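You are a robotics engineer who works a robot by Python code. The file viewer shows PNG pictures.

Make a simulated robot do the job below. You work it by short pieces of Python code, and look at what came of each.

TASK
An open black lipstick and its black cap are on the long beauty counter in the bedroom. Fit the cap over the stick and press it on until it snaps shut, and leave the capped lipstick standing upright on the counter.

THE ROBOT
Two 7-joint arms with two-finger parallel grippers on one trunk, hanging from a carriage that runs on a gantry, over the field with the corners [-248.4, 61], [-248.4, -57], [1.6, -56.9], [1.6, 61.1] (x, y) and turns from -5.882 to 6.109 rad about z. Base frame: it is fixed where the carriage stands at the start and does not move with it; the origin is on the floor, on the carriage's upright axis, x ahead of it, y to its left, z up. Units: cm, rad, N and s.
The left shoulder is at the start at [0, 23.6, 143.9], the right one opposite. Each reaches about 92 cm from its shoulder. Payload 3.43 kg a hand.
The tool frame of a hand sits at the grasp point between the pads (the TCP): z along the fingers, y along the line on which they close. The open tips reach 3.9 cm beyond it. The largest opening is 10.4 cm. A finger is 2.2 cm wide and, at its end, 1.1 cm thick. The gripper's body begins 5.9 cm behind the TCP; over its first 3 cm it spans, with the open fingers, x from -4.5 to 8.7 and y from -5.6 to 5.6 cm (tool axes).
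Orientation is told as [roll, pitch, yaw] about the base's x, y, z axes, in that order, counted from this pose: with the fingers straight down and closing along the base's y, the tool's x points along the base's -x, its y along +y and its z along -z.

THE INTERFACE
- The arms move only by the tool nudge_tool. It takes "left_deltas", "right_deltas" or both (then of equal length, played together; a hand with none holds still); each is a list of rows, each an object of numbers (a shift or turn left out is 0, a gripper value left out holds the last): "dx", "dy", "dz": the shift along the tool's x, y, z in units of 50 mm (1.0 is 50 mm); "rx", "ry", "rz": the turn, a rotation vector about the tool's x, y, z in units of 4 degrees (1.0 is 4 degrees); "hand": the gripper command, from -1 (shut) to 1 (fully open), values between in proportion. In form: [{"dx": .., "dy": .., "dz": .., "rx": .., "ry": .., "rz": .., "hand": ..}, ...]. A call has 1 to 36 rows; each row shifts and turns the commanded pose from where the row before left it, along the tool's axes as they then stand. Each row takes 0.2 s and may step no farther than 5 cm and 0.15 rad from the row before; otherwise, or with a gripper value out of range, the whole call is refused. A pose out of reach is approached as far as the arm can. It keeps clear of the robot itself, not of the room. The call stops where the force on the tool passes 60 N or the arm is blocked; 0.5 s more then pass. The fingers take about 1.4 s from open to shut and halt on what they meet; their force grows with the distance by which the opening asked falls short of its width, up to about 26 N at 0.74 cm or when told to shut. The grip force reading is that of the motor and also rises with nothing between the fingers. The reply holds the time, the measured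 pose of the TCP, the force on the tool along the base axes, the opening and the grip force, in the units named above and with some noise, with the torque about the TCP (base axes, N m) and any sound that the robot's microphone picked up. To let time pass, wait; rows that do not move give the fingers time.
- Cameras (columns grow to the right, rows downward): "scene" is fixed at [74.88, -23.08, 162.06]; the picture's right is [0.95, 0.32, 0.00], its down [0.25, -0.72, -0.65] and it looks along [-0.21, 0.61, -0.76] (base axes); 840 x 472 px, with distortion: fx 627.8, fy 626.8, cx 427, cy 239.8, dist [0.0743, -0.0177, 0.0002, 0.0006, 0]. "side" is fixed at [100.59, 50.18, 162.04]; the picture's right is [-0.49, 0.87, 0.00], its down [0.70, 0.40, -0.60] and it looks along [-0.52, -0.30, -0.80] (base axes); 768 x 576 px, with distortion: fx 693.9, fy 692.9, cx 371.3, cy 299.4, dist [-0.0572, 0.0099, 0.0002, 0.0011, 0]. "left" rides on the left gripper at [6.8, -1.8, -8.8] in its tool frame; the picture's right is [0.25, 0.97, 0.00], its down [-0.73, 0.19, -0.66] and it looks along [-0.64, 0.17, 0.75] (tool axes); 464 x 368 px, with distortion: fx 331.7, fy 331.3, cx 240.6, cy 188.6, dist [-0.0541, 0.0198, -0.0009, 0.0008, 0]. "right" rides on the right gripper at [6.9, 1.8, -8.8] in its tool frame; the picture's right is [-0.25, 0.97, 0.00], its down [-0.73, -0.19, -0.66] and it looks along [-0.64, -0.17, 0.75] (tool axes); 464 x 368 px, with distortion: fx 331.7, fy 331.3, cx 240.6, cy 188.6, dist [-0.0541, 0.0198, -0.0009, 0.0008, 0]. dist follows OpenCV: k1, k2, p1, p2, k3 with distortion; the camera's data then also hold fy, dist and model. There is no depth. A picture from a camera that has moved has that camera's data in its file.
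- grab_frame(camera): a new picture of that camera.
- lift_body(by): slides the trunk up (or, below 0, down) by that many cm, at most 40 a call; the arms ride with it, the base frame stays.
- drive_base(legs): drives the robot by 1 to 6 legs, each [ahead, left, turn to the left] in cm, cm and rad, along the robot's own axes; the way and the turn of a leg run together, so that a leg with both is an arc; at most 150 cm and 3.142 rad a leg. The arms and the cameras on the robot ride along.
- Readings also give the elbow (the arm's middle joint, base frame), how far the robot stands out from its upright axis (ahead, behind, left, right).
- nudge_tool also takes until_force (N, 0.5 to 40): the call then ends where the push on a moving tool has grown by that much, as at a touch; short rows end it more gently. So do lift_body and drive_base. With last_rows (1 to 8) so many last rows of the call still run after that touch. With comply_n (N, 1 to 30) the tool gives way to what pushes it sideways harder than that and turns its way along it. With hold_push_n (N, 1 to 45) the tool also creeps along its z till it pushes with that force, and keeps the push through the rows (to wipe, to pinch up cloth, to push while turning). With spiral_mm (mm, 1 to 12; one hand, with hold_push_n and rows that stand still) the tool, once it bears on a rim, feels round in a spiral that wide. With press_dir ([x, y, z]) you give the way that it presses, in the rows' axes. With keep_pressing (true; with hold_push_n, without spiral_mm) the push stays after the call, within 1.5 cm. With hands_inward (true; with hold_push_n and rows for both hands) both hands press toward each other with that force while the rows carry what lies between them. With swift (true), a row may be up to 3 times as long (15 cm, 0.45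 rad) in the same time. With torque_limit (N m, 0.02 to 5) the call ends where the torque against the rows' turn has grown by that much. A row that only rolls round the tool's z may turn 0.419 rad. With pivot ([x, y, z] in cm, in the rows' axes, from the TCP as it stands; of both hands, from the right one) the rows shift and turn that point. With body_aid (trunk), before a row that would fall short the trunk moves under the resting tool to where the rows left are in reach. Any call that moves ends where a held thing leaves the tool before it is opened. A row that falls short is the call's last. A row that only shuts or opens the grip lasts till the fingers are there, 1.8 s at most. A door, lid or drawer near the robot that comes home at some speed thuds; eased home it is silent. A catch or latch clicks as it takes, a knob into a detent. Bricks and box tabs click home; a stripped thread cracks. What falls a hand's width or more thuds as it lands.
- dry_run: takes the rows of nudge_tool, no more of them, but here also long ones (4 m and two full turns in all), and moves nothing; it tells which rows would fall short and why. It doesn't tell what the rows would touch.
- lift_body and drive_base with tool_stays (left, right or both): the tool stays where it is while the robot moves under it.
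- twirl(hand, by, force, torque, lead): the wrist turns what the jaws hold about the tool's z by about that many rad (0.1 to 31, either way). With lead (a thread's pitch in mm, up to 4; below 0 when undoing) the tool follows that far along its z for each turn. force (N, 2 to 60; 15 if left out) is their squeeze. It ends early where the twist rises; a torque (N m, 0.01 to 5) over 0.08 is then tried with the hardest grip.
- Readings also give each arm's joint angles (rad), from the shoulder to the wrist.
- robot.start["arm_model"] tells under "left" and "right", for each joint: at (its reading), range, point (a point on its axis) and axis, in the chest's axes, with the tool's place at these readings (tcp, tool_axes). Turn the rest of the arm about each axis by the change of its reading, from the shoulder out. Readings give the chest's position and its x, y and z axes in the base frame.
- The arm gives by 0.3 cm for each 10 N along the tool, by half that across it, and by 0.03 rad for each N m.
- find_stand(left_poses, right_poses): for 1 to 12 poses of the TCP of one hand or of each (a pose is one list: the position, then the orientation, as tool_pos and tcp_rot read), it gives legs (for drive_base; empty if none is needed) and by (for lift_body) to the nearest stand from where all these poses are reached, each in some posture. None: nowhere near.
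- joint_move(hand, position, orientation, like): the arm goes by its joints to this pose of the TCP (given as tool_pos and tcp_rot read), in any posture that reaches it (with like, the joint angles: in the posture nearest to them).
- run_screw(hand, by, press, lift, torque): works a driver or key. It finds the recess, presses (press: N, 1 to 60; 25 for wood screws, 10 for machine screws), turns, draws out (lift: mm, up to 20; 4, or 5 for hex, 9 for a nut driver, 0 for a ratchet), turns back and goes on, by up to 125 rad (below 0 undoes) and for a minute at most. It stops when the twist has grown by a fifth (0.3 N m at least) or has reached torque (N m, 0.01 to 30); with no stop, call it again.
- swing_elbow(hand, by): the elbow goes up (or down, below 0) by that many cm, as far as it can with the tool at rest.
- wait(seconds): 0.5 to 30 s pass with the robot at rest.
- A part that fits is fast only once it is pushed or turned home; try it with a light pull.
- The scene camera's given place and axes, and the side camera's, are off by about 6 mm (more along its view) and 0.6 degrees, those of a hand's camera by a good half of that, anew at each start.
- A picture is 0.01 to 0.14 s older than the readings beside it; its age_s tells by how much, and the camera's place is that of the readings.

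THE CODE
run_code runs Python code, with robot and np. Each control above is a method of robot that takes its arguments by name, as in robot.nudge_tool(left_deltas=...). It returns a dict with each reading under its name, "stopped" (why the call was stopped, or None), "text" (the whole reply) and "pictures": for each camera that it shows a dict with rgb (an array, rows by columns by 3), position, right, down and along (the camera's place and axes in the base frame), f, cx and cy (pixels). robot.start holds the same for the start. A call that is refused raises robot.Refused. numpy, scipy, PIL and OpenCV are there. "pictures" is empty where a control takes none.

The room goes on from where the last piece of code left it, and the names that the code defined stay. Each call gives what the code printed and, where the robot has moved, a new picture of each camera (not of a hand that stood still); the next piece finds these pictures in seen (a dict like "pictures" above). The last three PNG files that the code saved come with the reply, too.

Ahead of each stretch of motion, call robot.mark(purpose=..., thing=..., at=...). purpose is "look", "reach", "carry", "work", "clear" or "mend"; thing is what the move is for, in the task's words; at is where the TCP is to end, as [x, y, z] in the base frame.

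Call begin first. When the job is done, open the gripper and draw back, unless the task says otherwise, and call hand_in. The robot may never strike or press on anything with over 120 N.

Request:
begin()

```text
The code runs in /workdir/runs/start0.
clock: 0.0
left_tool_pos: [49.19, 45.31, 106.83]
left_tcp_rot: [-0.002, 0.001, 0.0]
left_wrist_force: [0.0, 0.0, -0.2]
left_moment: [-0.01, -0.01, -0.04]
left_grip_width: 10.42
left_finger_force: 0.0
left_joint angles: [0.415, 0.372, 0.187, 1.407, 2.093, 2.581, 1.679]
left_elbow: [16.1, 30.56, 117.07]
right_tool_pos: [40.27, -1.16, 106.34]
right_tcp_rot: [0.001, 0.0, 0.0]
right_wrist_force: [1.0, -0.4, 0.4]
right_moment: [0.01, 0.02, 0.02]
right_grip_width: 10.4
right_finger_force: 0.0
right_joint angles: [-0.51, 0.237, -0.007, 1.831, 1.847, 2.861, 2.356]
right_elbow: [9.69, -18.18, 113.47]
trunk travel left (down, up): [-53.2, 10.8]
robot x, y, heading: [-0.21, 0.07, -0.001]
stands out: [54.5, 9.6, 51.9, 33.2]
chest position: [0.04, 0.08, 143.94]
chest axes: [[1.0, 0.0, 0.0], [0.0, 1.0, 0.0], [0.0, 0.0, 1.0]]
at 0 s; pictures: scene, right, left, side
```

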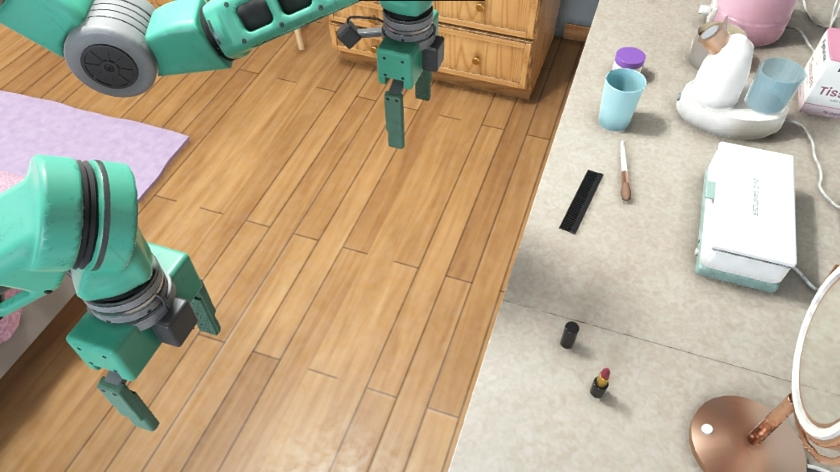

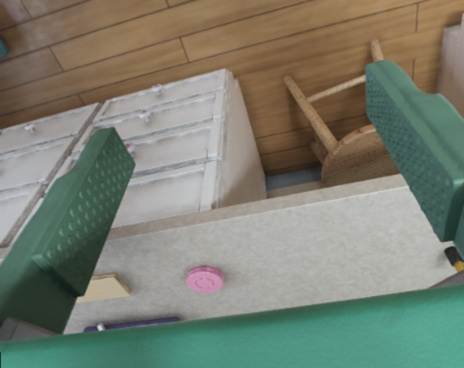

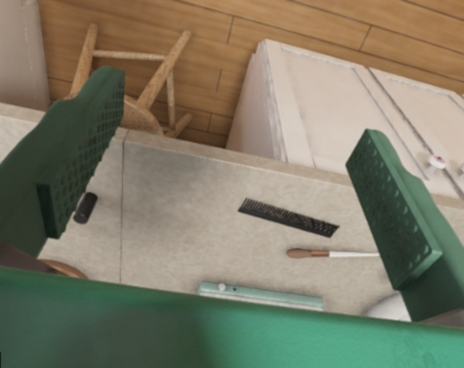

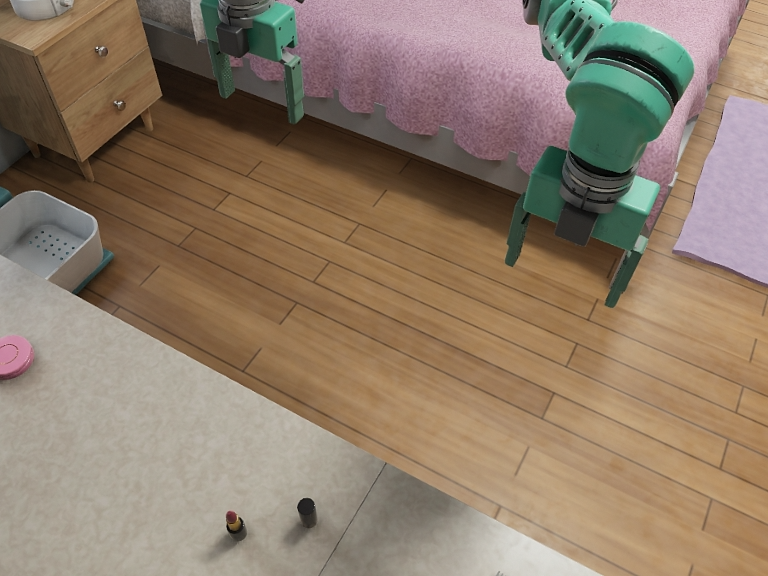

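```python
import cv2, numpy as np
from PIL import Image
S=robot.start
print(S.keys())
for k,v in S['pictures'].items():
    print(k,{a:(b if a!='rgb' else b.shape) for a,b in v.items()})
print(S['arm_model'])
def crop(img,x0,y0,x1,y1,s,name):
    c=img[y0:y1,x0:x1]
    c=cv2.resize(c,None,fx=s,fy=s,interpolation=cv2.INTER_CUBIC)
    Image.fromarray(c).save(name)
crop(S['pictures']['scene']['rgb'],540,310,630,410,10,'a.png')
crop(S['pictures']['side']['rgb'],210,485,330,555,10,'b.png')
```

```text
dict_keys(['stopped', 'text', 'clock', 'left_tool_pos', 'left_tcp_rot', 'left_wrist_force', 'left_moment', 'left_grip_width', 'left_finger_force', 'left_joint angles', 'left_elbow', 'right_tool_pos', 'right_tcp_rot', 'right_wrist_force', 'right_moment', 'right_grip_width', 'right_finger_force', 'right_joint angles', 'right_elbow', 'trunk travel left (down, up)', 'robot x, y, heading', 'stands out', 'chest position', 'chest axes', 'pictures', 'arm_model'])
scene {'position': array([ 74.88, -23.08, 162.06]), 'right': array([0.946 , 0.3242, 0.    ]), 'down': array([ 0.2477, -0.7227, -0.6452]), 'along': array([-0.2092,  0.6103, -0.764 ]), 'f': 627.8, 'cx': 427.0, 'cy': 239.8, 'fy': 626.8, 'dist': array([ 0.0743, -0.0177,  0.0002,  0.0006,  0.    ]), 'model': 'radial', 'age_s': 0.065, 'rgb': (472, 840, 3)}
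right {'position': array([ 33.52,   0.64, 115.01]), 'right': array([0.2527, 0.9676, 0.    ]), 'down': array([ 0.7295, -0.1905,  0.6569]), 'along': array([ 0.6356, -0.166 , -0.754 ]), 'f': 331.7, 'cx': 240.6, 'cy': 188.6, 'fy': 331.3, 'dist': array([-0.0541,  0.0198, -0.0009,  0.0008,  0.    ]), 'model': 'radial', 'age_s': 0.038, 'rgb': (368, 464, 3)}
left {'position': array([ 42.46,  43.56, 115.52]), 'right': array([-2.532e-01,  9.675e-01, -1.000e-04]), 'down': array([0.7292, 0.1909, 0.6571]), 'along': array([ 0.6357,  0.1663, -0.7538]), 'f': 331.7, 'cx': 240.6, 'cy': 188.6, 'fy': 331.3, 'dist': array([-0.0541,  0.0198, -0.0009,  0.0008,  0.    ]), 'model': 'radial', 'age_s': 0.025, 'rgb': (368, 464, 3)}
side {'position': array([100.59,  50.18, 162.04]), 'right': array([-0.4942,  0.8693,  0.    ]), 'down': array([ 0.6963,  0.3958, -0.5987]), 'along': array([-0.5205, -0.2959, -0.8009]), 'f': 693.9, 'cx': 371.3, 'cy': 299.4, 'fy': 692.9, 'dist': array([-0.0572,  0.0099,  0.0002,  0.0011,  0.    ]), 'model': 'radial', 'age_s': 0.074, 'rgb': (576, 768, 3)}
{'left': {'at': [0.41521, 0.3721, 0.18727, 1.40639, 2.09335, 2.58064, 1.67831], 'range': [[-1.8675, 1.8675], [-1.15192, 2.16421], [-0.45379, 1.65806], [0.03491, 2.56563], [-2.86234, 2.86234], [-2.86234, 2.86234], [-3.00197, 3.00197]], 'point': [[0.0, 23.59, 10.28], [0.0, 23.59, 0.0], [5.38, 25.96, -15.06], [16.14, 30.71, -26.77], [27.64, 35.77, -25.6], [49.27, 45.31, -15.75], [49.27, 45.31, -22.75]], 'axis': [[0.0, 0.0, 1.0], [0.4033, -0.9151, 0.0], [0.4033, -0.9151, 0.0], [0.4033, -0.9151, 0.0], [-0.8446, -0.3723, -0.3848], [-0.861, 0.0929, 0.5001], [-0.0001, 0.0, 1.0]], 'slides': [False, False, False, False, False, False, False], 'tcp': [49.27, 45.31, -37.19], 'tool_axes': [[-1.0, -0.0001, -0.0001], [-0.0001, 1.0, 0.0],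 [0.0001, 0.0, -1.0]]}, 'right': {'at': [-0.50894, 0.23667, -0.00681, 1.8305, 1.84708, 2.8599, 2.35602], 'range': [[-1.8675, 1.8675], [-1.15192, 2.16421], [-0.45379, 1.65806], [0.03491, 2.56563], [-2.86234, 2.86234], [-2.86234, 2.86234], [-3.00197, 3.00197]], 'point': [[0.0, -23.59, 10.28], [0.0, -23.59, 0.0], [3.31, -21.74, -15.72], [9.72, -18.17, -30.61], [20.55, -12.13, -28.25], [40.28, -1.11, -16.21], [40.28, -1.11, -23.21]], 'axis': [[0.0, 0.0, -1.0], [0.4873, -0.8733, 0.0], [0.4873, -0.8733, 0.0], [0.4873, -0.8733, 0.0], [0.7706, 0.43, 0.4703], [0.6125, 0.6122, -0.5], [0.0002, 0.0001, -1.0]], 'slides': [False, False, False, False, False, False, False], 'tcp': [40.29, -1.11, -37.65], 'tool_axes': [[-1.0, 0.0001, -0.0002], [0.0001, 1.0, 0.0001], [0.0002, 0.0001, -1.0]]}}
at 0 s; pictures: a.png, b.png
```

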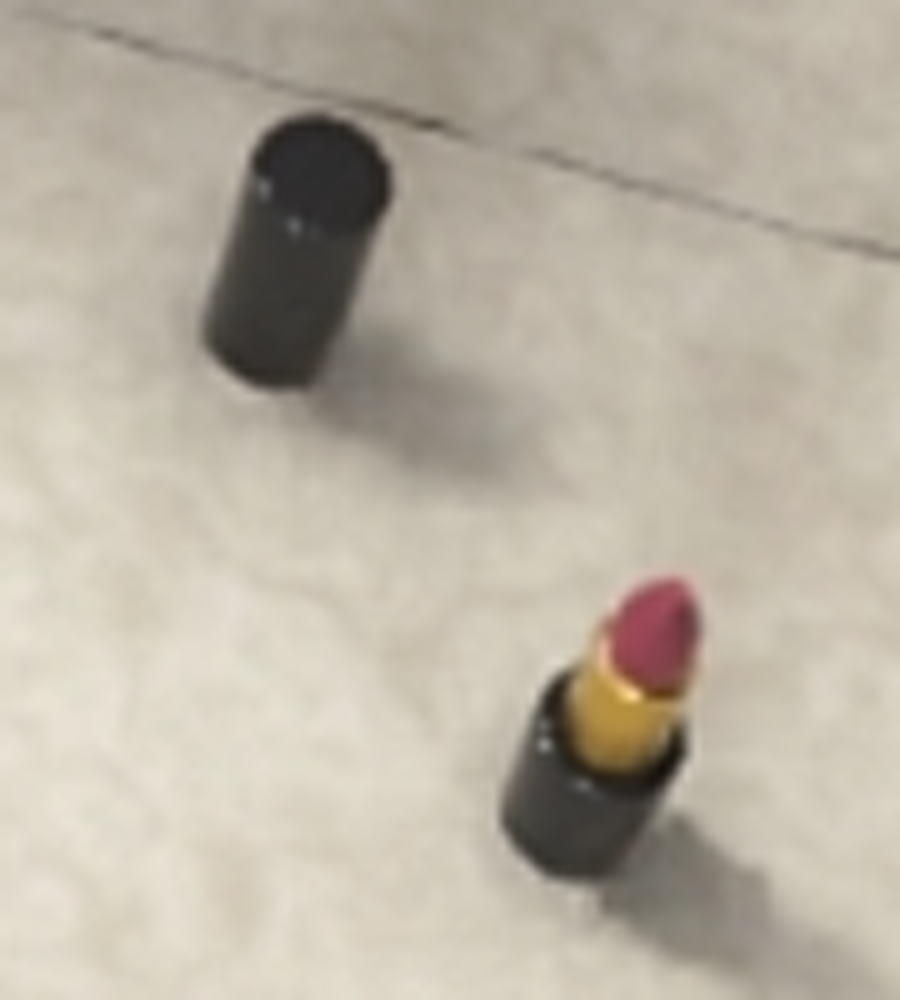

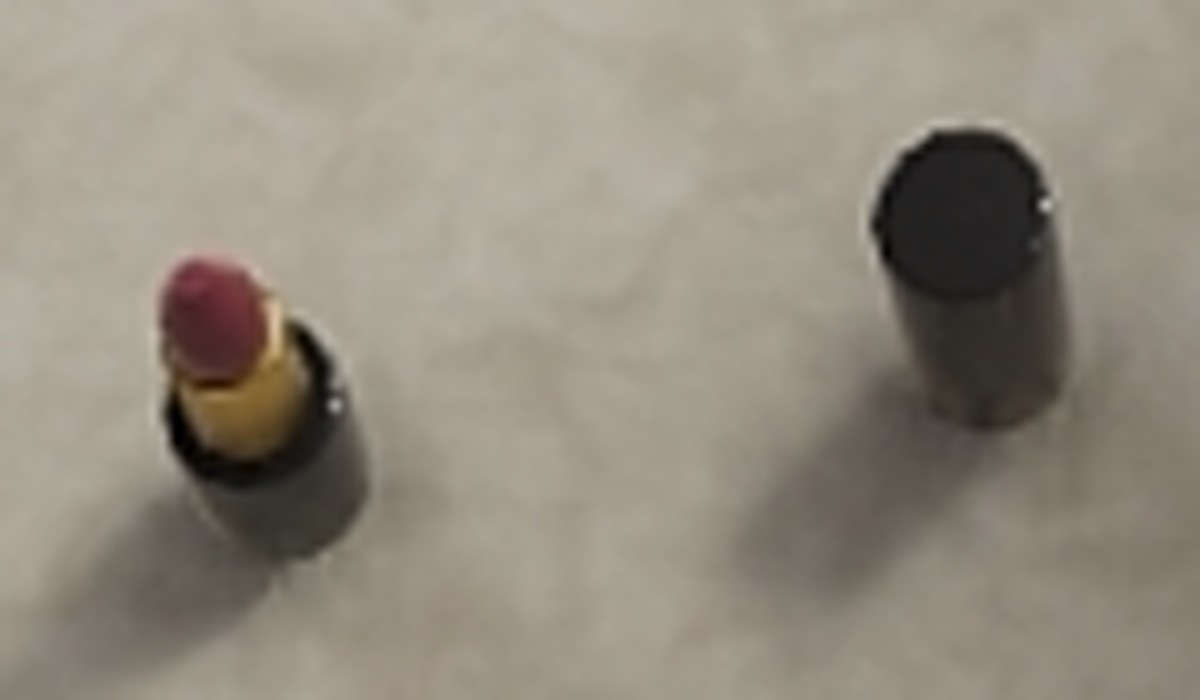

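```python
def Kd(c): return np.array([[c['f'],0,c['cx']],[0,c['fy'],c['cy']],[0,0,1.]]),np.array(c['dist'],float)
def Rc(c):
    R=np.array([c['right'],c['down'],c['along']],float)
    u,s,vt=np.linalg.svd(R); return u@vt
def ray(c,uv):
    K,d=Kd(c)
    p=cv2.undistortPoints(np.array([[uv]],float),K,d)[0,0]
    v=Rc(c).T@np.array([p[0],p[1],1.]); return np.array(c['position'],float),v/np.linalg.norm(v)
def proj(c,P):
    K,d=Kd(c); P=np.atleast_2d(np.array(P,float))
    Q=(P-np.array(c['position']))@Rc(c).T
    return cv2.projectPoints(Q,np.zeros(3),np.zeros(3),K,d)[0][:,0]
def tri(obs):
    A=np.zeros((3,3));b=np.zeros(3);rs=[ray(c,uv) for c,uv in obs]
    for o,v in rs:
        M=np.eye(3)-np.outer(v,v);A+=M;b+=M@o
    P=np.linalg.solve(A,b)
    return P,[np.linalg.norm(np.cross(P-o,v)) for o,v in rs]
def onz(c,uv,z):
    o,v=ray(c,uv); return o+v*(z-o[2])/v[2]
P0=S['pictures'];sc=P0['scene'];sd=P0['side']
def a(x,y): return (540+x/10-.5,310+y/10-.5)
def b(x,y): return (210+x/10-.5,485+y/10-.5)
print('cap top',tri([(sc,a(321,174)),(sd,b(960,213))]))
print('cap bot',tri([(sc,a(271,330)),(sd,b(992,350))]))
print('tip',tri([(sc,a(675,590)),(sd,b(198,280))]))
print('base top',tri([(sc,a(611,728)),(sd,b(252,402))]))
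print('base bot',tri([(sc,a(572,815)),(sd,b(285,478))]))
crop(P0['left']['rgb'],50,170,130,250,10,'a.png')
crop(P0['right']['rgb'],404,220,464,290,10,'b.png')
```

```text
cap top (array([79.15800083, 29.76373863, 84.62203456]), [np.float64(0.534731297623368), np.float64(0.5347312976233466)])
cap bot (array([79.18282659, 29.84196426, 80.19573301]), [np.float64(0.5515319468101572), np.float64(0.5515319468101968)])
tip (array([84.61957575, 23.428739  , 86.77569983]), [np.float64(0.5346927668955628), np.float64(0.5346927668955577)])
base top (array([84.62769923, 23.4388567 , 82.84311903]), [np.float64(0.581025505655397), np.float64(0.5810255056553966)])
base bot (array([84.64368021, 23.44206996, 80.23696177]), [np.float64(0.6079840155912045), np.float64(0.6079840155911839)])
at 0 s; pictures: a.png, b.png
```

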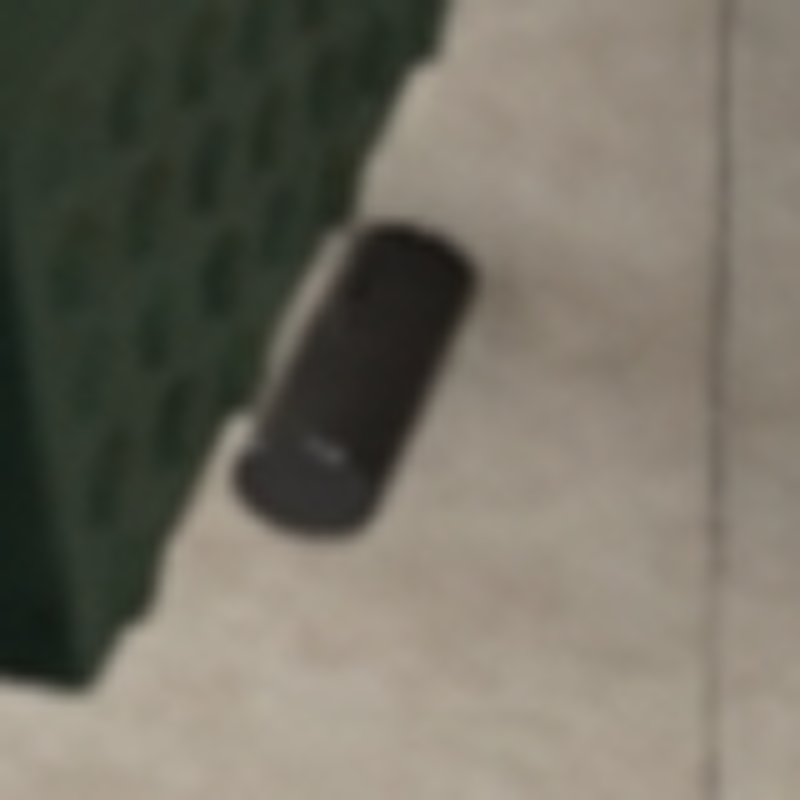

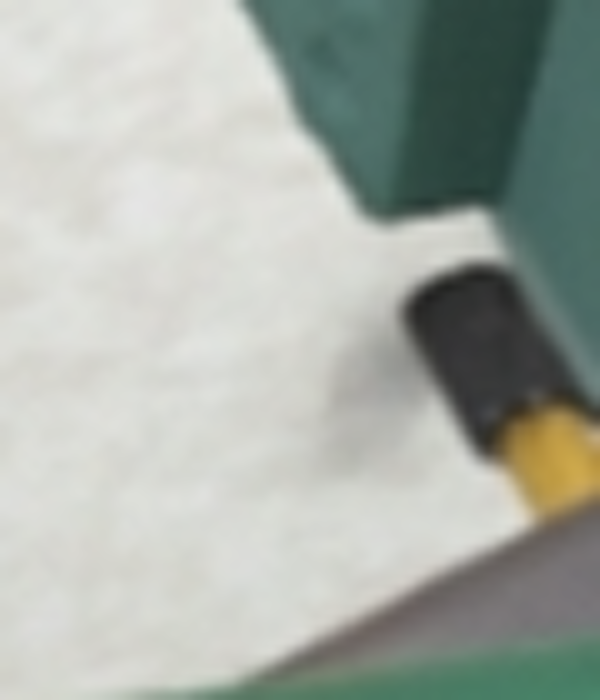

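```python
for yaw in [0,-0.5,-1.0]:
    poses=[[79.2,29.8,95,0,0,yaw],[79.2,29.8,85,0,0,yaw],[84.6,23.4,97,0,0,yaw],[84.6,23.4,87,0,0,yaw]]
    r=robot.find_stand(left_poses=poses)
    print(yaw,r if r is None else {k:v for k,v in r.items() if k in('text','legs','by')})
    r=robot.find_stand(right_poses=[p[:5]+[-yaw] for p in poses])
    print('R',yaw,r if r is None else {k:v for k,v in r.items() if k in('text','legs','by')})
def avg(cam,n=8):
    fr=[robot.grab_frame(camera=cam) for i in range(n)]
    c=dict(fr[-1]['pictures'][cam])
    c['rgbf']=np.mean([f['pictures'][cam]['rgb'].astype(float) for f in fr],0)
    c['rgb']=np.clip(c['rgbf']+.5,0,255).astype(np.uint8)
    for k in('position','right','down','along'):
        c[k]=np.mean([f['pictures'][cam][k] for f in fr],0)
    c['fr']=[{k:v for k,v in f.items() if k!='pictures'} for f in fr]
    c['pstd']=np.std([f['pictures'][cam]['position'] for f in fr],0)
    return c
f=robot.grab_frame(camera='left'); print(f['text'], f.keys())
f=robot.grab_frame(camera='left'); print(f['text'], f['pictures']['left']['position'])
```

```text
0 {'text': 'legs: [[1.57, 14.99, 0.0], [0.0, 0.0, -1.571]]\nby: -30.0', 'legs': [[1.57, 14.99, 0.0], [0.0, 0.0, -1.571]], 'by': -30.0}
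R 0 {'text': 'legs: [[1.57, 14.99, 0.0], [0.0, 0.0, 1.571]]\nby: -30.0', 'legs': [[1.57, 14.99, 0.0], [0.0, 0.0, 1.571]], 'by': -30.0}
-0.5 {'text': 'legs: [[1.57, 14.99, 0.0], [0.0, 0.0, -1.571]]\nby: -30.0', 'legs': [[1.57, 14.99, 0.0], [0.0, 0.0, -1.571]], 'by': -30.0}
R -0.5 {'text': 'legs: [[1.57, 14.99, 0.0], [0.0, 0.0, 1.571]]\nby: -30.0', 'legs': [[1.57, 14.99, 0.0], [0.0, 0.0, 1.571]], 'by': -30.0}
-1.0 {'text': 'legs: [[1.57, 14.99, 0.0], [0.0, 0.0, -1.571]]\nby: -30.0', 'legs': [[1.57, 14.99, 0.0], [0.0, 0.0, -1.571]], 'by': -30.0}
R -1.0 {'text': 'legs: [[1.57, 14.99, 0.0], [0.0, 0.0, 1.571]]\nby: -30.0', 'legs': [[1.57, 14.99, 0.0], [0.0, 0.0, 1.571]], 'by': -30.0}
taken dict_keys(['stopped', 'text', 'taken', 'pictures'])
taken [ 42.46  43.56 115.52]
at 0 s; pictures: scene, side
```

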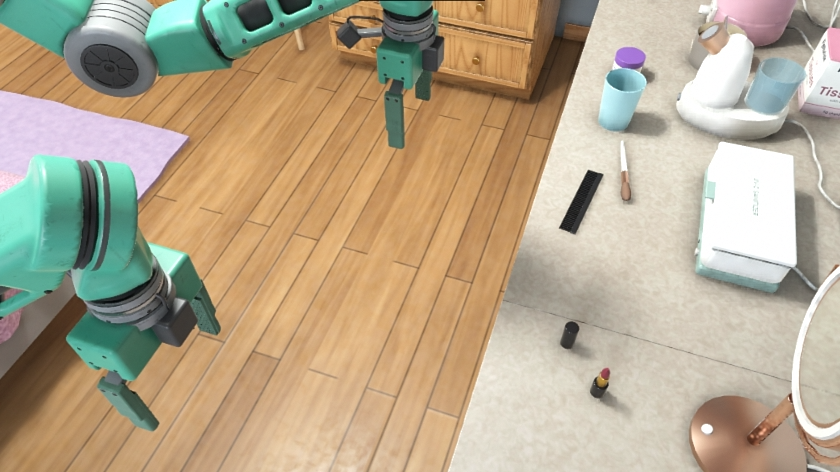

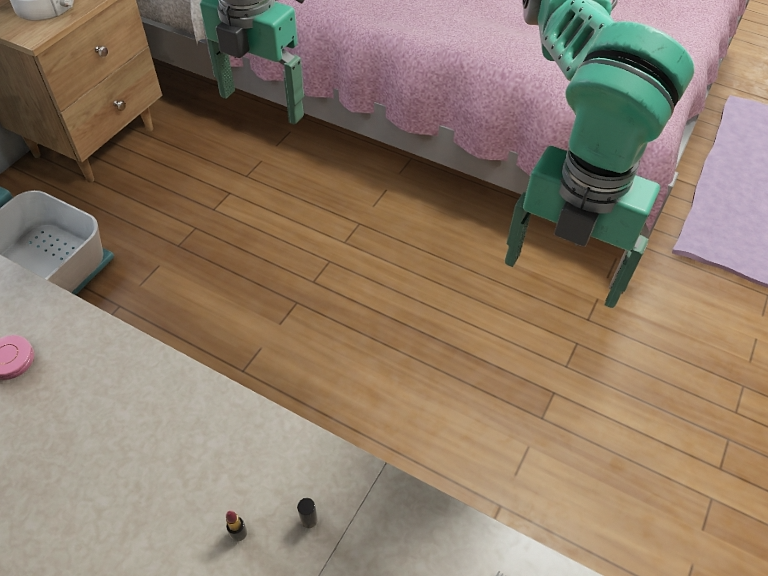

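```python
from scipy.spatial.transform import Rotation as Rot
from scipy.optimize import least_squares
AM=S['arm_model']
def fk(h,q,pts=False):
    m=AM[h];R=np.eye(3);t=np.zeros(3);out=[]
    for i in range(7):
        ax=np.array(m['axis'][i]);ax=ax/np.linalg.norm(ax);p=np.array(m['point'][i])
        out.append(R@p+t)
        Ri=Rot.from_rotvec(ax*(q[i]-m['at'][i])).as_matrix()
        t=R@(p-Ri@p)+t;R=R@Ri
    T=R@np.array(m['tcp'])+t;A=R@np.array(m['tool_axes']).T
    return (T,A,out) if pts else (T,A)
R0=np.diag([-1.,1,-1])
def Rt(rpy): return Rot.from_euler('xyz',rpy).as_matrix()@R0
def ik(h,P,R,chest,head,q0):
    Rz=Rot.from_euler('z',head).as_matrix()
    p=Rz.T@(np.array(P)-chest);Rr=Rz.T@R
    rg=np.array(AM[h]['range'])
    def f(q):
        T,A=fk(h,q)
        return np.r_[T-p,30*Rot.from_matrix(A@Rr.T).as_rotvec(),0.05*(q-q0)]
    s=least_squares(f,np.clip(q0,rg[:,0]+1e-3,rg[:,1]-1e-3),bounds=(rg[:,0],rg[:,1]))
    return s.x,np.linalg.norm(s.fun[:6])
np.set_printoptions(precision=3,suppress=True,linewidth=160)
q0=np.array(AM['left']['at'])
for head in[-0.9,-1.1,-1.3,-1.57]:
  for zc in [125,115]:
    for y in [0,15]:
      print(head,zc,y,[ (lambda r:(r[0].round(2),round(r[1],2)))(ik('left',P,Rt([0,0,0]),np.array([1.5,y,zc]),head,q0)) for P in ([84.6,23.4,94],[84.6,23.4,87])])
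print('mirror base',onz(sc,(752,445),80.2),onz(sc,(690,435),80.2))
for z in(95,100,105,110,115,120): print(z,onz(sc,(793,380),z),onz(sc,(838,268),z),onz(sc,(790,405),z), proj(sc,[[104,22,z]]))
print('edge',onz(sc,(450,470),80.2),onz(sc,(598,0),80.2),onz(sd,(0,256),80.2),onz(sd,(600,575),80.2))
print('box',onz(sc,(697,272),80.2),onz(sc,(777,293),80.2))
print('bed',onz(sd,(520,200),0),onz(sd,(150,62),0),'night',onz(sd,(152,130),0),onz(sd,(90,180),0))
```

```text
-0.9 125 0 [(array([1.03, 0.91, 0.02, 0.92, 2.26, 2.36, 2.13]), np.float64(0.0)), (array([ 1.03,  0.9 , -0.04,  0.84,  2.42,  2.1 ,  2.29]), np.float64(0.0))]
-0.9 125 15 [(array([0.8 , 0.9 , 0.02, 0.95, 2.25, 2.38, 2.35]), np.float64(0.0)), (array([ 0.8 ,  0.89, -0.04,  0.87,  2.41,  2.12,  2.51]), np.float64(0.0))]
-0.9 115 0 [(array([1.03, 0.99, 0.13, 0.9 , 1.97, 2.73, 1.83]), np.float64(0.0)), (array([1.03, 0.93, 0.04, 0.94, 2.18, 2.47, 2.05]), np.float64(0.0))]
-0.9 115 15 [(array([0.8 , 0.98, 0.12, 0.93, 1.94, 2.76, 2.03]), np.float64(0.0)), (array([0.8 , 0.92, 0.04, 0.96, 2.17, 2.49, 2.27]), np.float64(0.0))]
-1.1 125 0 [(array([1.3 , 0.81, 0.07, 1.03, 2.19, 2.46, 1.99]), np.float64(0.0)), (array([1.3 , 0.79, 0.  , 0.97, 2.37, 2.2 , 2.16]), np.float64(0.0))]
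-1.1 125 15 [(array([1.06, 0.76, 0.08, 1.1 , 2.14, 2.53, 2.17]), np.float64(0.0)), (array([1.06, 0.73, 0.02, 1.05, 2.33, 2.25, 2.37]), np.float64(0.0))]
-1.1 115 0 [(array([1.3 , 0.84, 0.32, 0.9 , 1.85, 2.85, 1.65]), np.float64(0.0)), (array([1.3 , 0.83, 0.1 , 1.03, 2.1 , 2.58, 1.89]), np.float64(0.0))]
-1.1 115 15 [(array([1.06, 0.72, 0.52, 0.83, 1.84, 2.86, 1.88]), np.float64(0.0)), (array([1.06, 0.78, 0.12, 1.1 , 2.03, 2.66, 2.07]), np.float64(0.0))]
-1.3 125 0 [(array([1.58, 0.78, 0.09, 1.06, 2.16, 2.49, 1.89]), np.float64(0.0)), (array([1.58, 0.76, 0.02, 1.  , 2.35, 2.23, 2.07]), np.float64(0.0))]
-1.3 125 15 [(array([1.33, 0.68, 0.13, 1.18, 2.06, 2.62, 2.03]), np.float64(0.0)), (array([1.33, 0.65, 0.05, 1.14, 2.28, 2.32, 2.25]), np.float64(0.0))]
-1.3 115 0 [(array([1.58, 0.78, 0.42, 0.87, 1.84, 2.86, 1.57]), np.float64(0.0)), (array([1.58, 0.79, 0.13, 1.06, 2.07, 2.61, 1.79]), np.float64(0.0))]
-1.3 115 15 [(array([1.33, 0.58, 0.74, 0.74, 1.84, 2.86, 1.81]), np.float64(0.0)), (array([1.33, 0.68, 0.2 , 1.15, 1.94, 2.76, 1.9 ]), np.float64(0.0))]
-1.57 125 0 [(array([ 1.87,  0.9 , -0.1 ,  1.1 ,  2.11,  2.45,  1.87]), np.float64(4.0)), (array([ 1.87,  0.86, -0.12,  1.01,  2.3 ,  2.19,  2.06]), np.float64(4.0))]
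-1.57 125 15 [(array([1.71, 0.66, 0.15, 1.18, 2.05, 2.63, 1.91]), np.float64(0.0)), (array([1.71, 0.64, 0.06, 1.15, 2.28, 2.33, 2.14]), np.float64(0.0))]
-1.57 115 0 [(array([1.87, 0.9 , 0.19, 0.97, 1.76, 2.86, 1.51]), np.float64(4.0)), (array([ 1.87,  0.93, -0.09,  1.12,  2.01,  2.58,  1.77]), np.float64(4.0))]
-1.57 115 15 [(array([1.71, 0.55, 0.78, 0.73, 1.84, 2.86, 1.7 ]), np.float64(0.0)), (array([1.71, 0.66, 0.23, 1.15, 1.93, 2.77, 1.79]), np.float64(0.0))]
mirror base [104.203  22.763  80.2  ] [96.623 21.439 80.2  ]
95 [103.211  24.139  95.   ] [109.06   43.384  95.   ] [102.794  20.736  95.   ] [[801.494 398.512]]
100 [101.099  20.619 100.   ] [106.512  38.428 100.   ] [100.713  17.469 100.   ] [[822.818 377.325]]
105 [ 98.986  17.098 105.   ] [103.963  33.472 105.   ] [ 98.632  14.202 105.   ] [[846.829 353.61 ]]
110 [ 96.874  13.577 110.   ] [101.415  28.517 110.   ] [ 96.55   10.935 110.   ] [[874.08  326.859]]
115 [ 94.762  10.057 115.   ] [ 98.866  23.561 115.   ] [ 94.469   7.668 115.   ] [[905.284 296.416]]
120 [ 92.649   6.536 120.   ] [ 96.318  18.606 120.   ] [ 92.388   4.401 120.   ] [[941.374 261.415]]
edge [67.924  6.367 80.2  ] [ 67.199 129.318  80.2  ] [ 68.872 -35.117  80.2  ] [68.818 62.277 80.2  ]
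box [95.91  50.004 80.2  ] [107.661  49.732  80.2  ]
bed [-64.218  12.541   0.   ] [ -64.025 -145.065    0.   ] night [ -32.057 -116.378    0.   ] [  -1.565 -117.756    0.   ]
at 0 s; pictures: none, as the robot has not moved
```

```python
q=q0.copy()
for head in[-0.5,-0.8,-1.0,-1.1,-1.2,-1.3]:
    q,e=ik('left',[66.4,31,106.8],Rt([0,0,-0.5]),np.array([1.4,15,143.9]),head,q);print(head,q,round(e,2))
for P in([79.2,29.8,91],[79.2,29.8,85.5],[79.2,29.8,93],[84.6,23.4,93],[84.6,23.4,88]):
    q,e=ik('left',P,Rt([0,0,-0.95]),np.array([1.4,15,131]),-1.2,q);print(P,q,round(e,2))
import time
t=time.time()
V={}
V['sc0']=avg('scene',10);V['sd0']=avg('side',10);V['l0']=avg('left',6);V['r0']=avg('right',6)
print(time.time()-t, V['l0']['pstd'])
crop(V['sc0']['rgb'],540,310,630,410,10,'a.png')
crop(V['sd0']['rgb'],210,485,330,555,10,'b.png')
crop(V['sd0']['rgb'],480,100,700,320,4,'c.png')
```

```text
-0.5 [0.413 0.374 0.188 1.405 2.091 2.584 1.678] 0.0
-0.8 [0.791 0.127 0.334 1.565 1.958 2.739 1.467] 0.0
-1.0 [1.072 0.003 0.413 1.627 1.909 2.794 1.337] 0.0
-1.1 [ 1.22  -0.042  0.443  1.645  1.896  2.807  1.277] 0.0
-1.2 [ 1.371 -0.073  0.466  1.655  1.891  2.812  1.22 ] 0.0
-1.3 [ 1.525 -0.091  0.483  1.656  1.893  2.811  1.168] 0.0
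[79.2, 29.8, 91] [1.312 0.396 0.251 1.209 2.26  2.359 1.199] 0.0
[79.2, 29.8, 85.5] [1.312 0.41  0.165 1.156 2.396 2.149 1.334] 0.0
[79.2, 29.8, 93] [1.312 0.38  0.318 1.196 2.209 2.431 1.147] 0.0
[84.6, 23.4, 93] [1.198 0.619 0.195 0.989 2.323 2.265 1.376] 0.0
[84.6, 23.4, 88] [1.198 0.635 0.116 0.937 2.434 2.084 1.486] 0.0
11.187661409378052 [0. 0. 0.]
at 0 s; pictures: a.png, b.png, c.png
```

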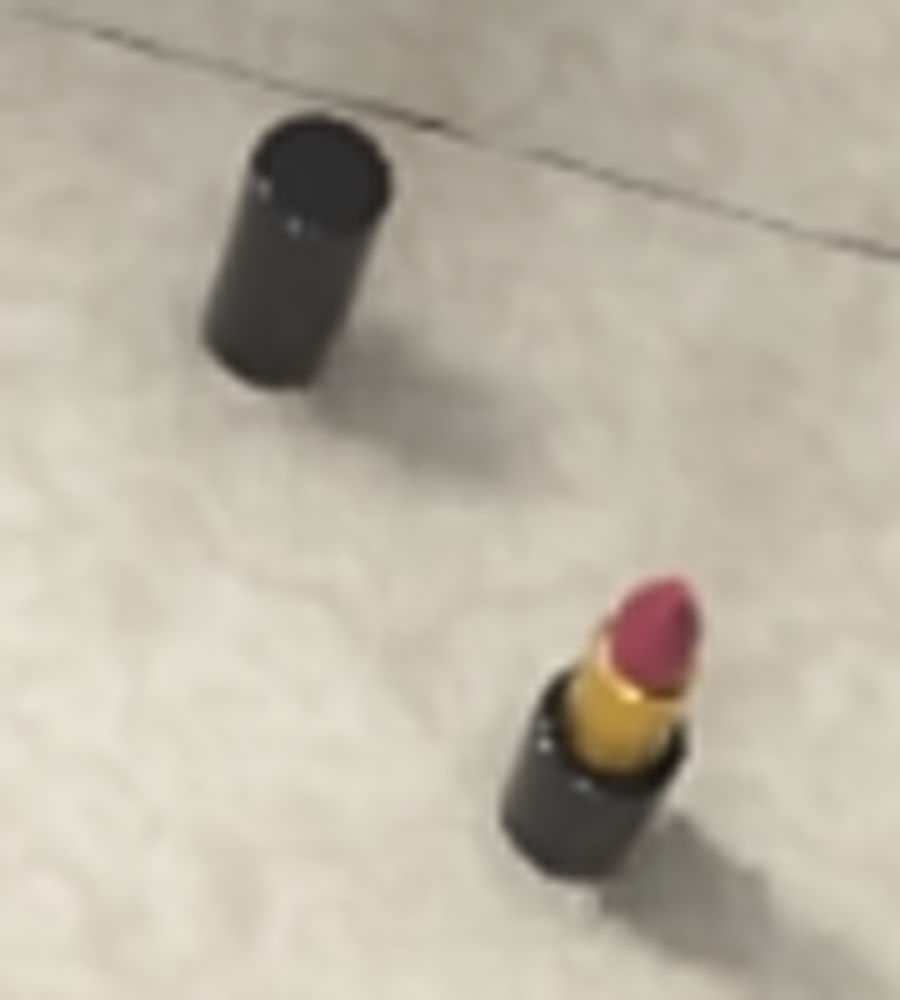

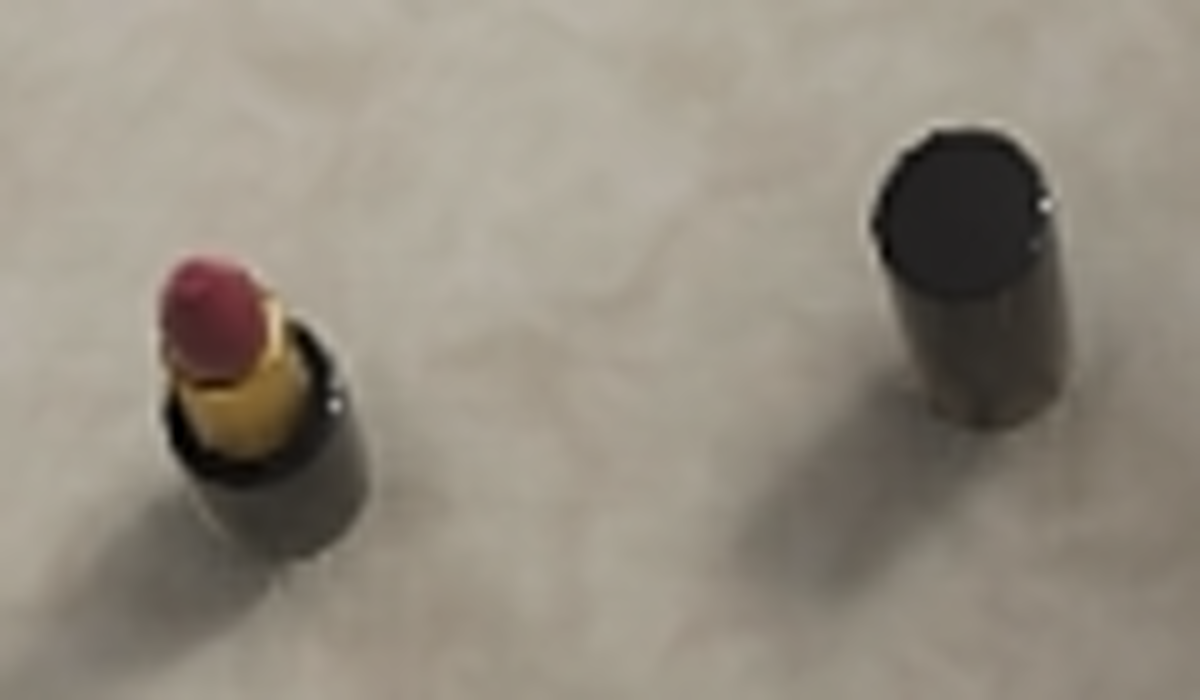

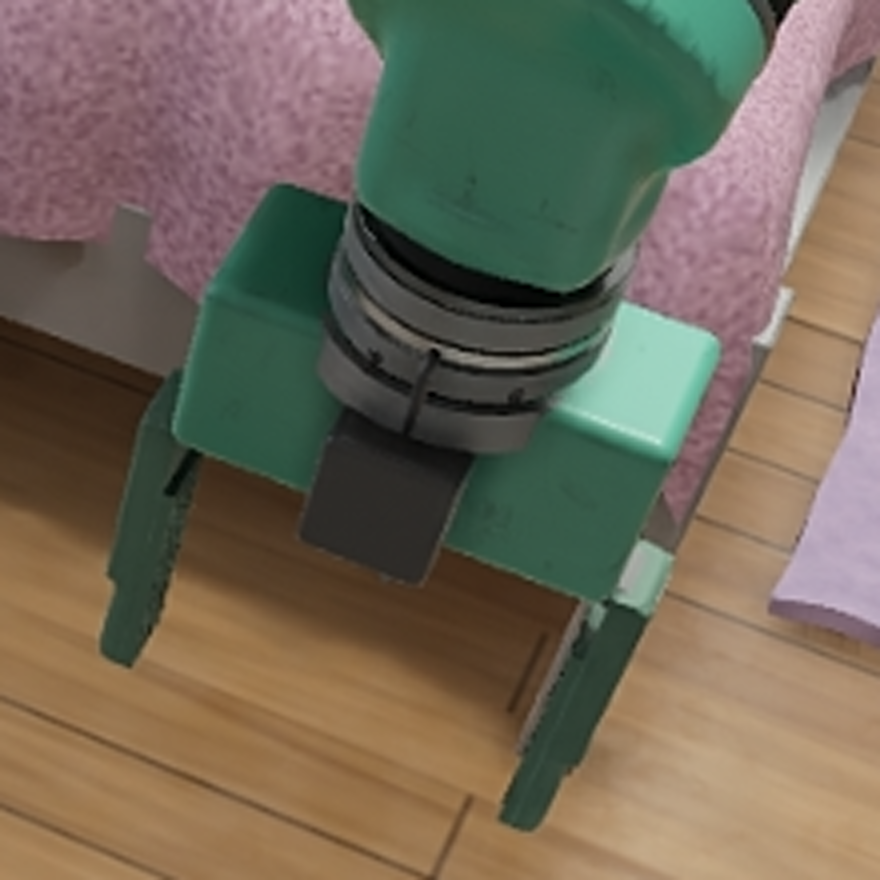

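```python
robot.mark(purpose='reach',thing='black cap',at=[79.2,29.8,85.8])
r=robot.drive_base(legs=[[-2.5,15.2,-0.5]]);print(r['text'])
x,y,h=r['robot x, y, heading']
if r['stopped'] is None:
    th=-1.2-h
    d=Rot.from_euler('z',-h).as_matrix()[:2,:2]@np.array([max(0,1.0-x),0.])
    Vm=np.array([[np.sin(th)/th,-(1-np.cos(th))/th],[(1-np.cos(th))/th,np.sin(th)/th]])
    al=np.linalg.solve(Vm,d)
    r=robot.drive_base(legs=[[float(al[0]),float(al[1]),float(th)]],tool_stays='left');print(r['text'])
```

```text
clock: 1.9
left_tool_pos: [66.21, 31.56, 106.71]
left_tcp_rot: [0.001, 0.0, -0.499]
left_wrist_force: [0.0, 0.4, 0.1]
left_moment: [-0.03, 0.01, -0.02]
left_grip_width: 10.42
left_finger_force: 0.0
left_joint angles: [0.415, 0.372, 0.187, 1.407, 2.093, 2.581, 1.677]
left_elbow: [30.16, 34.6, 117.25]
right_tool_pos: [36.25, -4.83, 106.22]
right_tcp_rot: [0.0, 0.001, -0.5]
right_wrist_force: [0.2, -0.4, 0.0]
right_moment: [-0.01, 0.01, -0.02]
right_grip_width: 10.4
right_finger_force: 0.1
right_joint angles: [-0.51, 0.237, -0.007, 1.831, 1.848, 2.861, 2.356]
right_elbow: [1.12, -5.39, 113.4]
trunk travel left (down, up): [-53.2, 10.8]
robot x, y, heading: [0.96, 15.22, -0.501]
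stands out: [54.5, 9.6, 51.9, 33.2]
chest position: [1.46, 15.41, 143.86]
chest axes: [[0.8779, -0.4788, 0.0], [0.4788, 0.8779, -0.0002], [0.0001, 0.0002, 1.0]]
clock: 8.1
left_tool_pos: [66.24, 31.59, 106.67]
left_tcp_rot: [-0.004, -0.002, -0.498]
left_wrist_force: [0.4, 0.2, 0.3]
left_moment: [0.02, 0.01, 0.0]
left_grip_width: 10.42
left_finger_force: 0.1
left_joint angles: [1.377, -0.058, 0.429, 1.679, 1.887, 2.822, 1.21]
left_elbow: [31.84, 25.23, 114.12]
right_tool_pos: [14.85, -22.65, 106.25]
right_tcp_rot: [0.0, 0.001, -1.2]
right_wrist_force: [0.7, -0.1, -0.3]
right_moment: [0.03, -0.03, 0.0]
right_grip_width: 10.4
right_finger_force: 0.1
right_joint angles: [-0.51, 0.237, -0.007, 1.831, 1.847, 2.861, 2.356]
right_elbow: [-11.93, -0.06, 113.12]
trunk travel left (down, up): [-53.2, 10.8]
robot x, y, heading: [1.21, 15.37, -1.196]
stands out: [46.6, 9.6, 72.6, 33.2]
chest position: [1.46, 15.42, 143.86]
chest axes: [[0.3638, -0.9315, -0.0001], [0.9315, 0.3638, 0.0], [0.0, -0.0001, 1.0]]
at 8 s; pictures: scene, right, left, side
```

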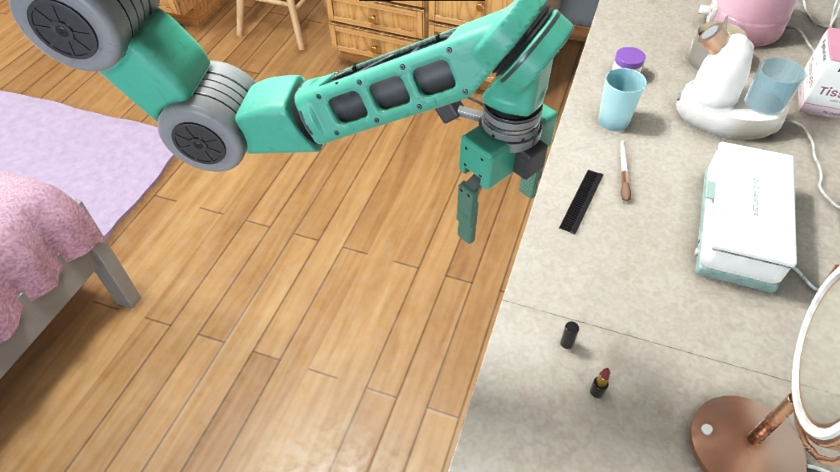

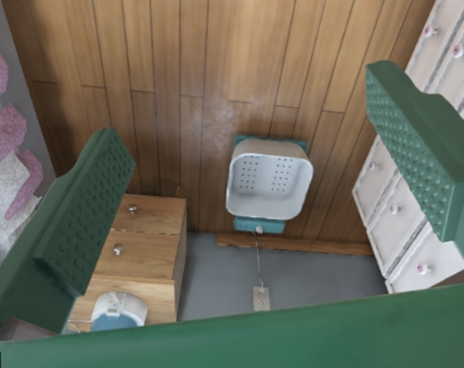

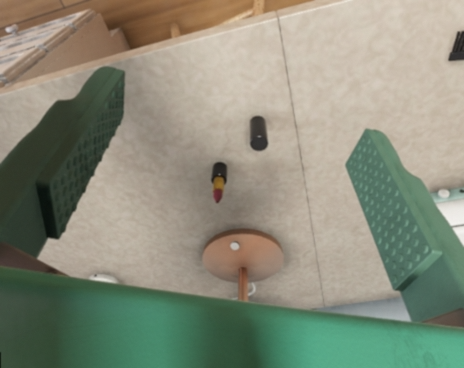

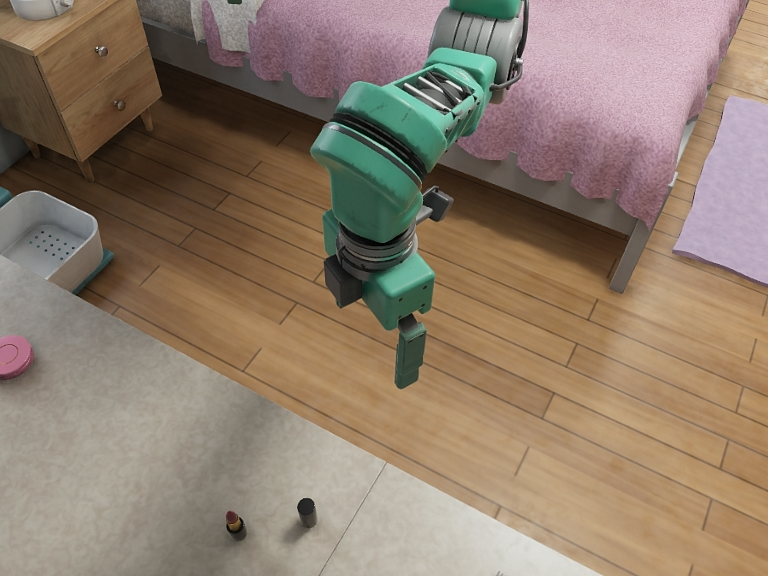

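```python
def snap(name,r,n=5,fixed=False):
    c=avg('left',n);c['tcp']=np.array(r['left_tool_pos']);c['rpy']=np.array(r['left_tcp_rot']);c['w']=r['left_grip_width'];V['l'+name]=c
    if fixed:
        V['sc'+name]=avg('scene',n);V['sd'+name]=avg('side',n)
    R=Rt(c['rpy']);print('cam in tool',R.T@(c['position']-c['tcp']),'\n',Rc(c)@R,c['pstd'])
V['l0']['tcp']=np.array(S['left_tool_pos']);V['l0']['rpy']=np.array(S['left_tcp_rot'])
snap('1',r,fixed=True)
r=robot.lift_body(by=-12);print(r['text'])
snap('2',r,fixed=True)
crop(V['l1']['rgb'],190,105,290,215,9,'a.png')
```

```text
cam in tool [ 6.753 -1.839 -8.826] 
 [[ 0.255  0.967 -0.   ]
 [-0.728  0.191 -0.658]
 [-0.637  0.168  0.753]] [0. 0. 0.]
clock: 10.1
left_tool_pos: [66.32, 31.61, 94.65]
left_tcp_rot: [-0.004, -0.004, -0.498]
left_wrist_force: [-0.2, -0.2, -0.7]
left_moment: [0.03, 0.02, 0.0]
left_grip_width: 10.42
left_finger_force: 0.1
left_joint angles: [1.375, -0.059, 0.435, 1.674, 1.894, 2.815, 1.216]
left_elbow: [31.55, 25.27, 102.09]
right_tool_pos: [15.02, -22.75, 94.3]
right_tcp_rot: [0.0, 0.001, -1.2]
right_wrist_force: [0.0, -0.2, 0.7]
right_moment: [-0.03, -0.03, 0.05]
right_grip_width: 10.4
right_finger_force: 0.0
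right_joint angles: [-0.508, 0.237, -0.01, 1.833, 1.847, 2.859, 2.356]
right_elbow: [-11.88, -0.36, 101.43]
trunk travel left (down, up): [-41.2, 22.8]
robot x, y, heading: [1.21, 15.37, -1.196]
stands out: [46.6, 9.6, 72.6, 33.2]
chest position: [1.41, 15.42, 131.95]
chest axes: [[0.3638, -0.9315, 0.0], [0.9315, 0.3638, 0.0], [0.0, 0.0, 1.0]]
cam in tool [ 6.887 -1.875 -8.67 ] 
 [[ 0.254  0.967 -0.002]
 [-0.731  0.191 -0.655]
 [-0.634  0.168  0.755]] [0. 0. 0.]
at 10 s; pictures: scene, right, left, side, a.png
```

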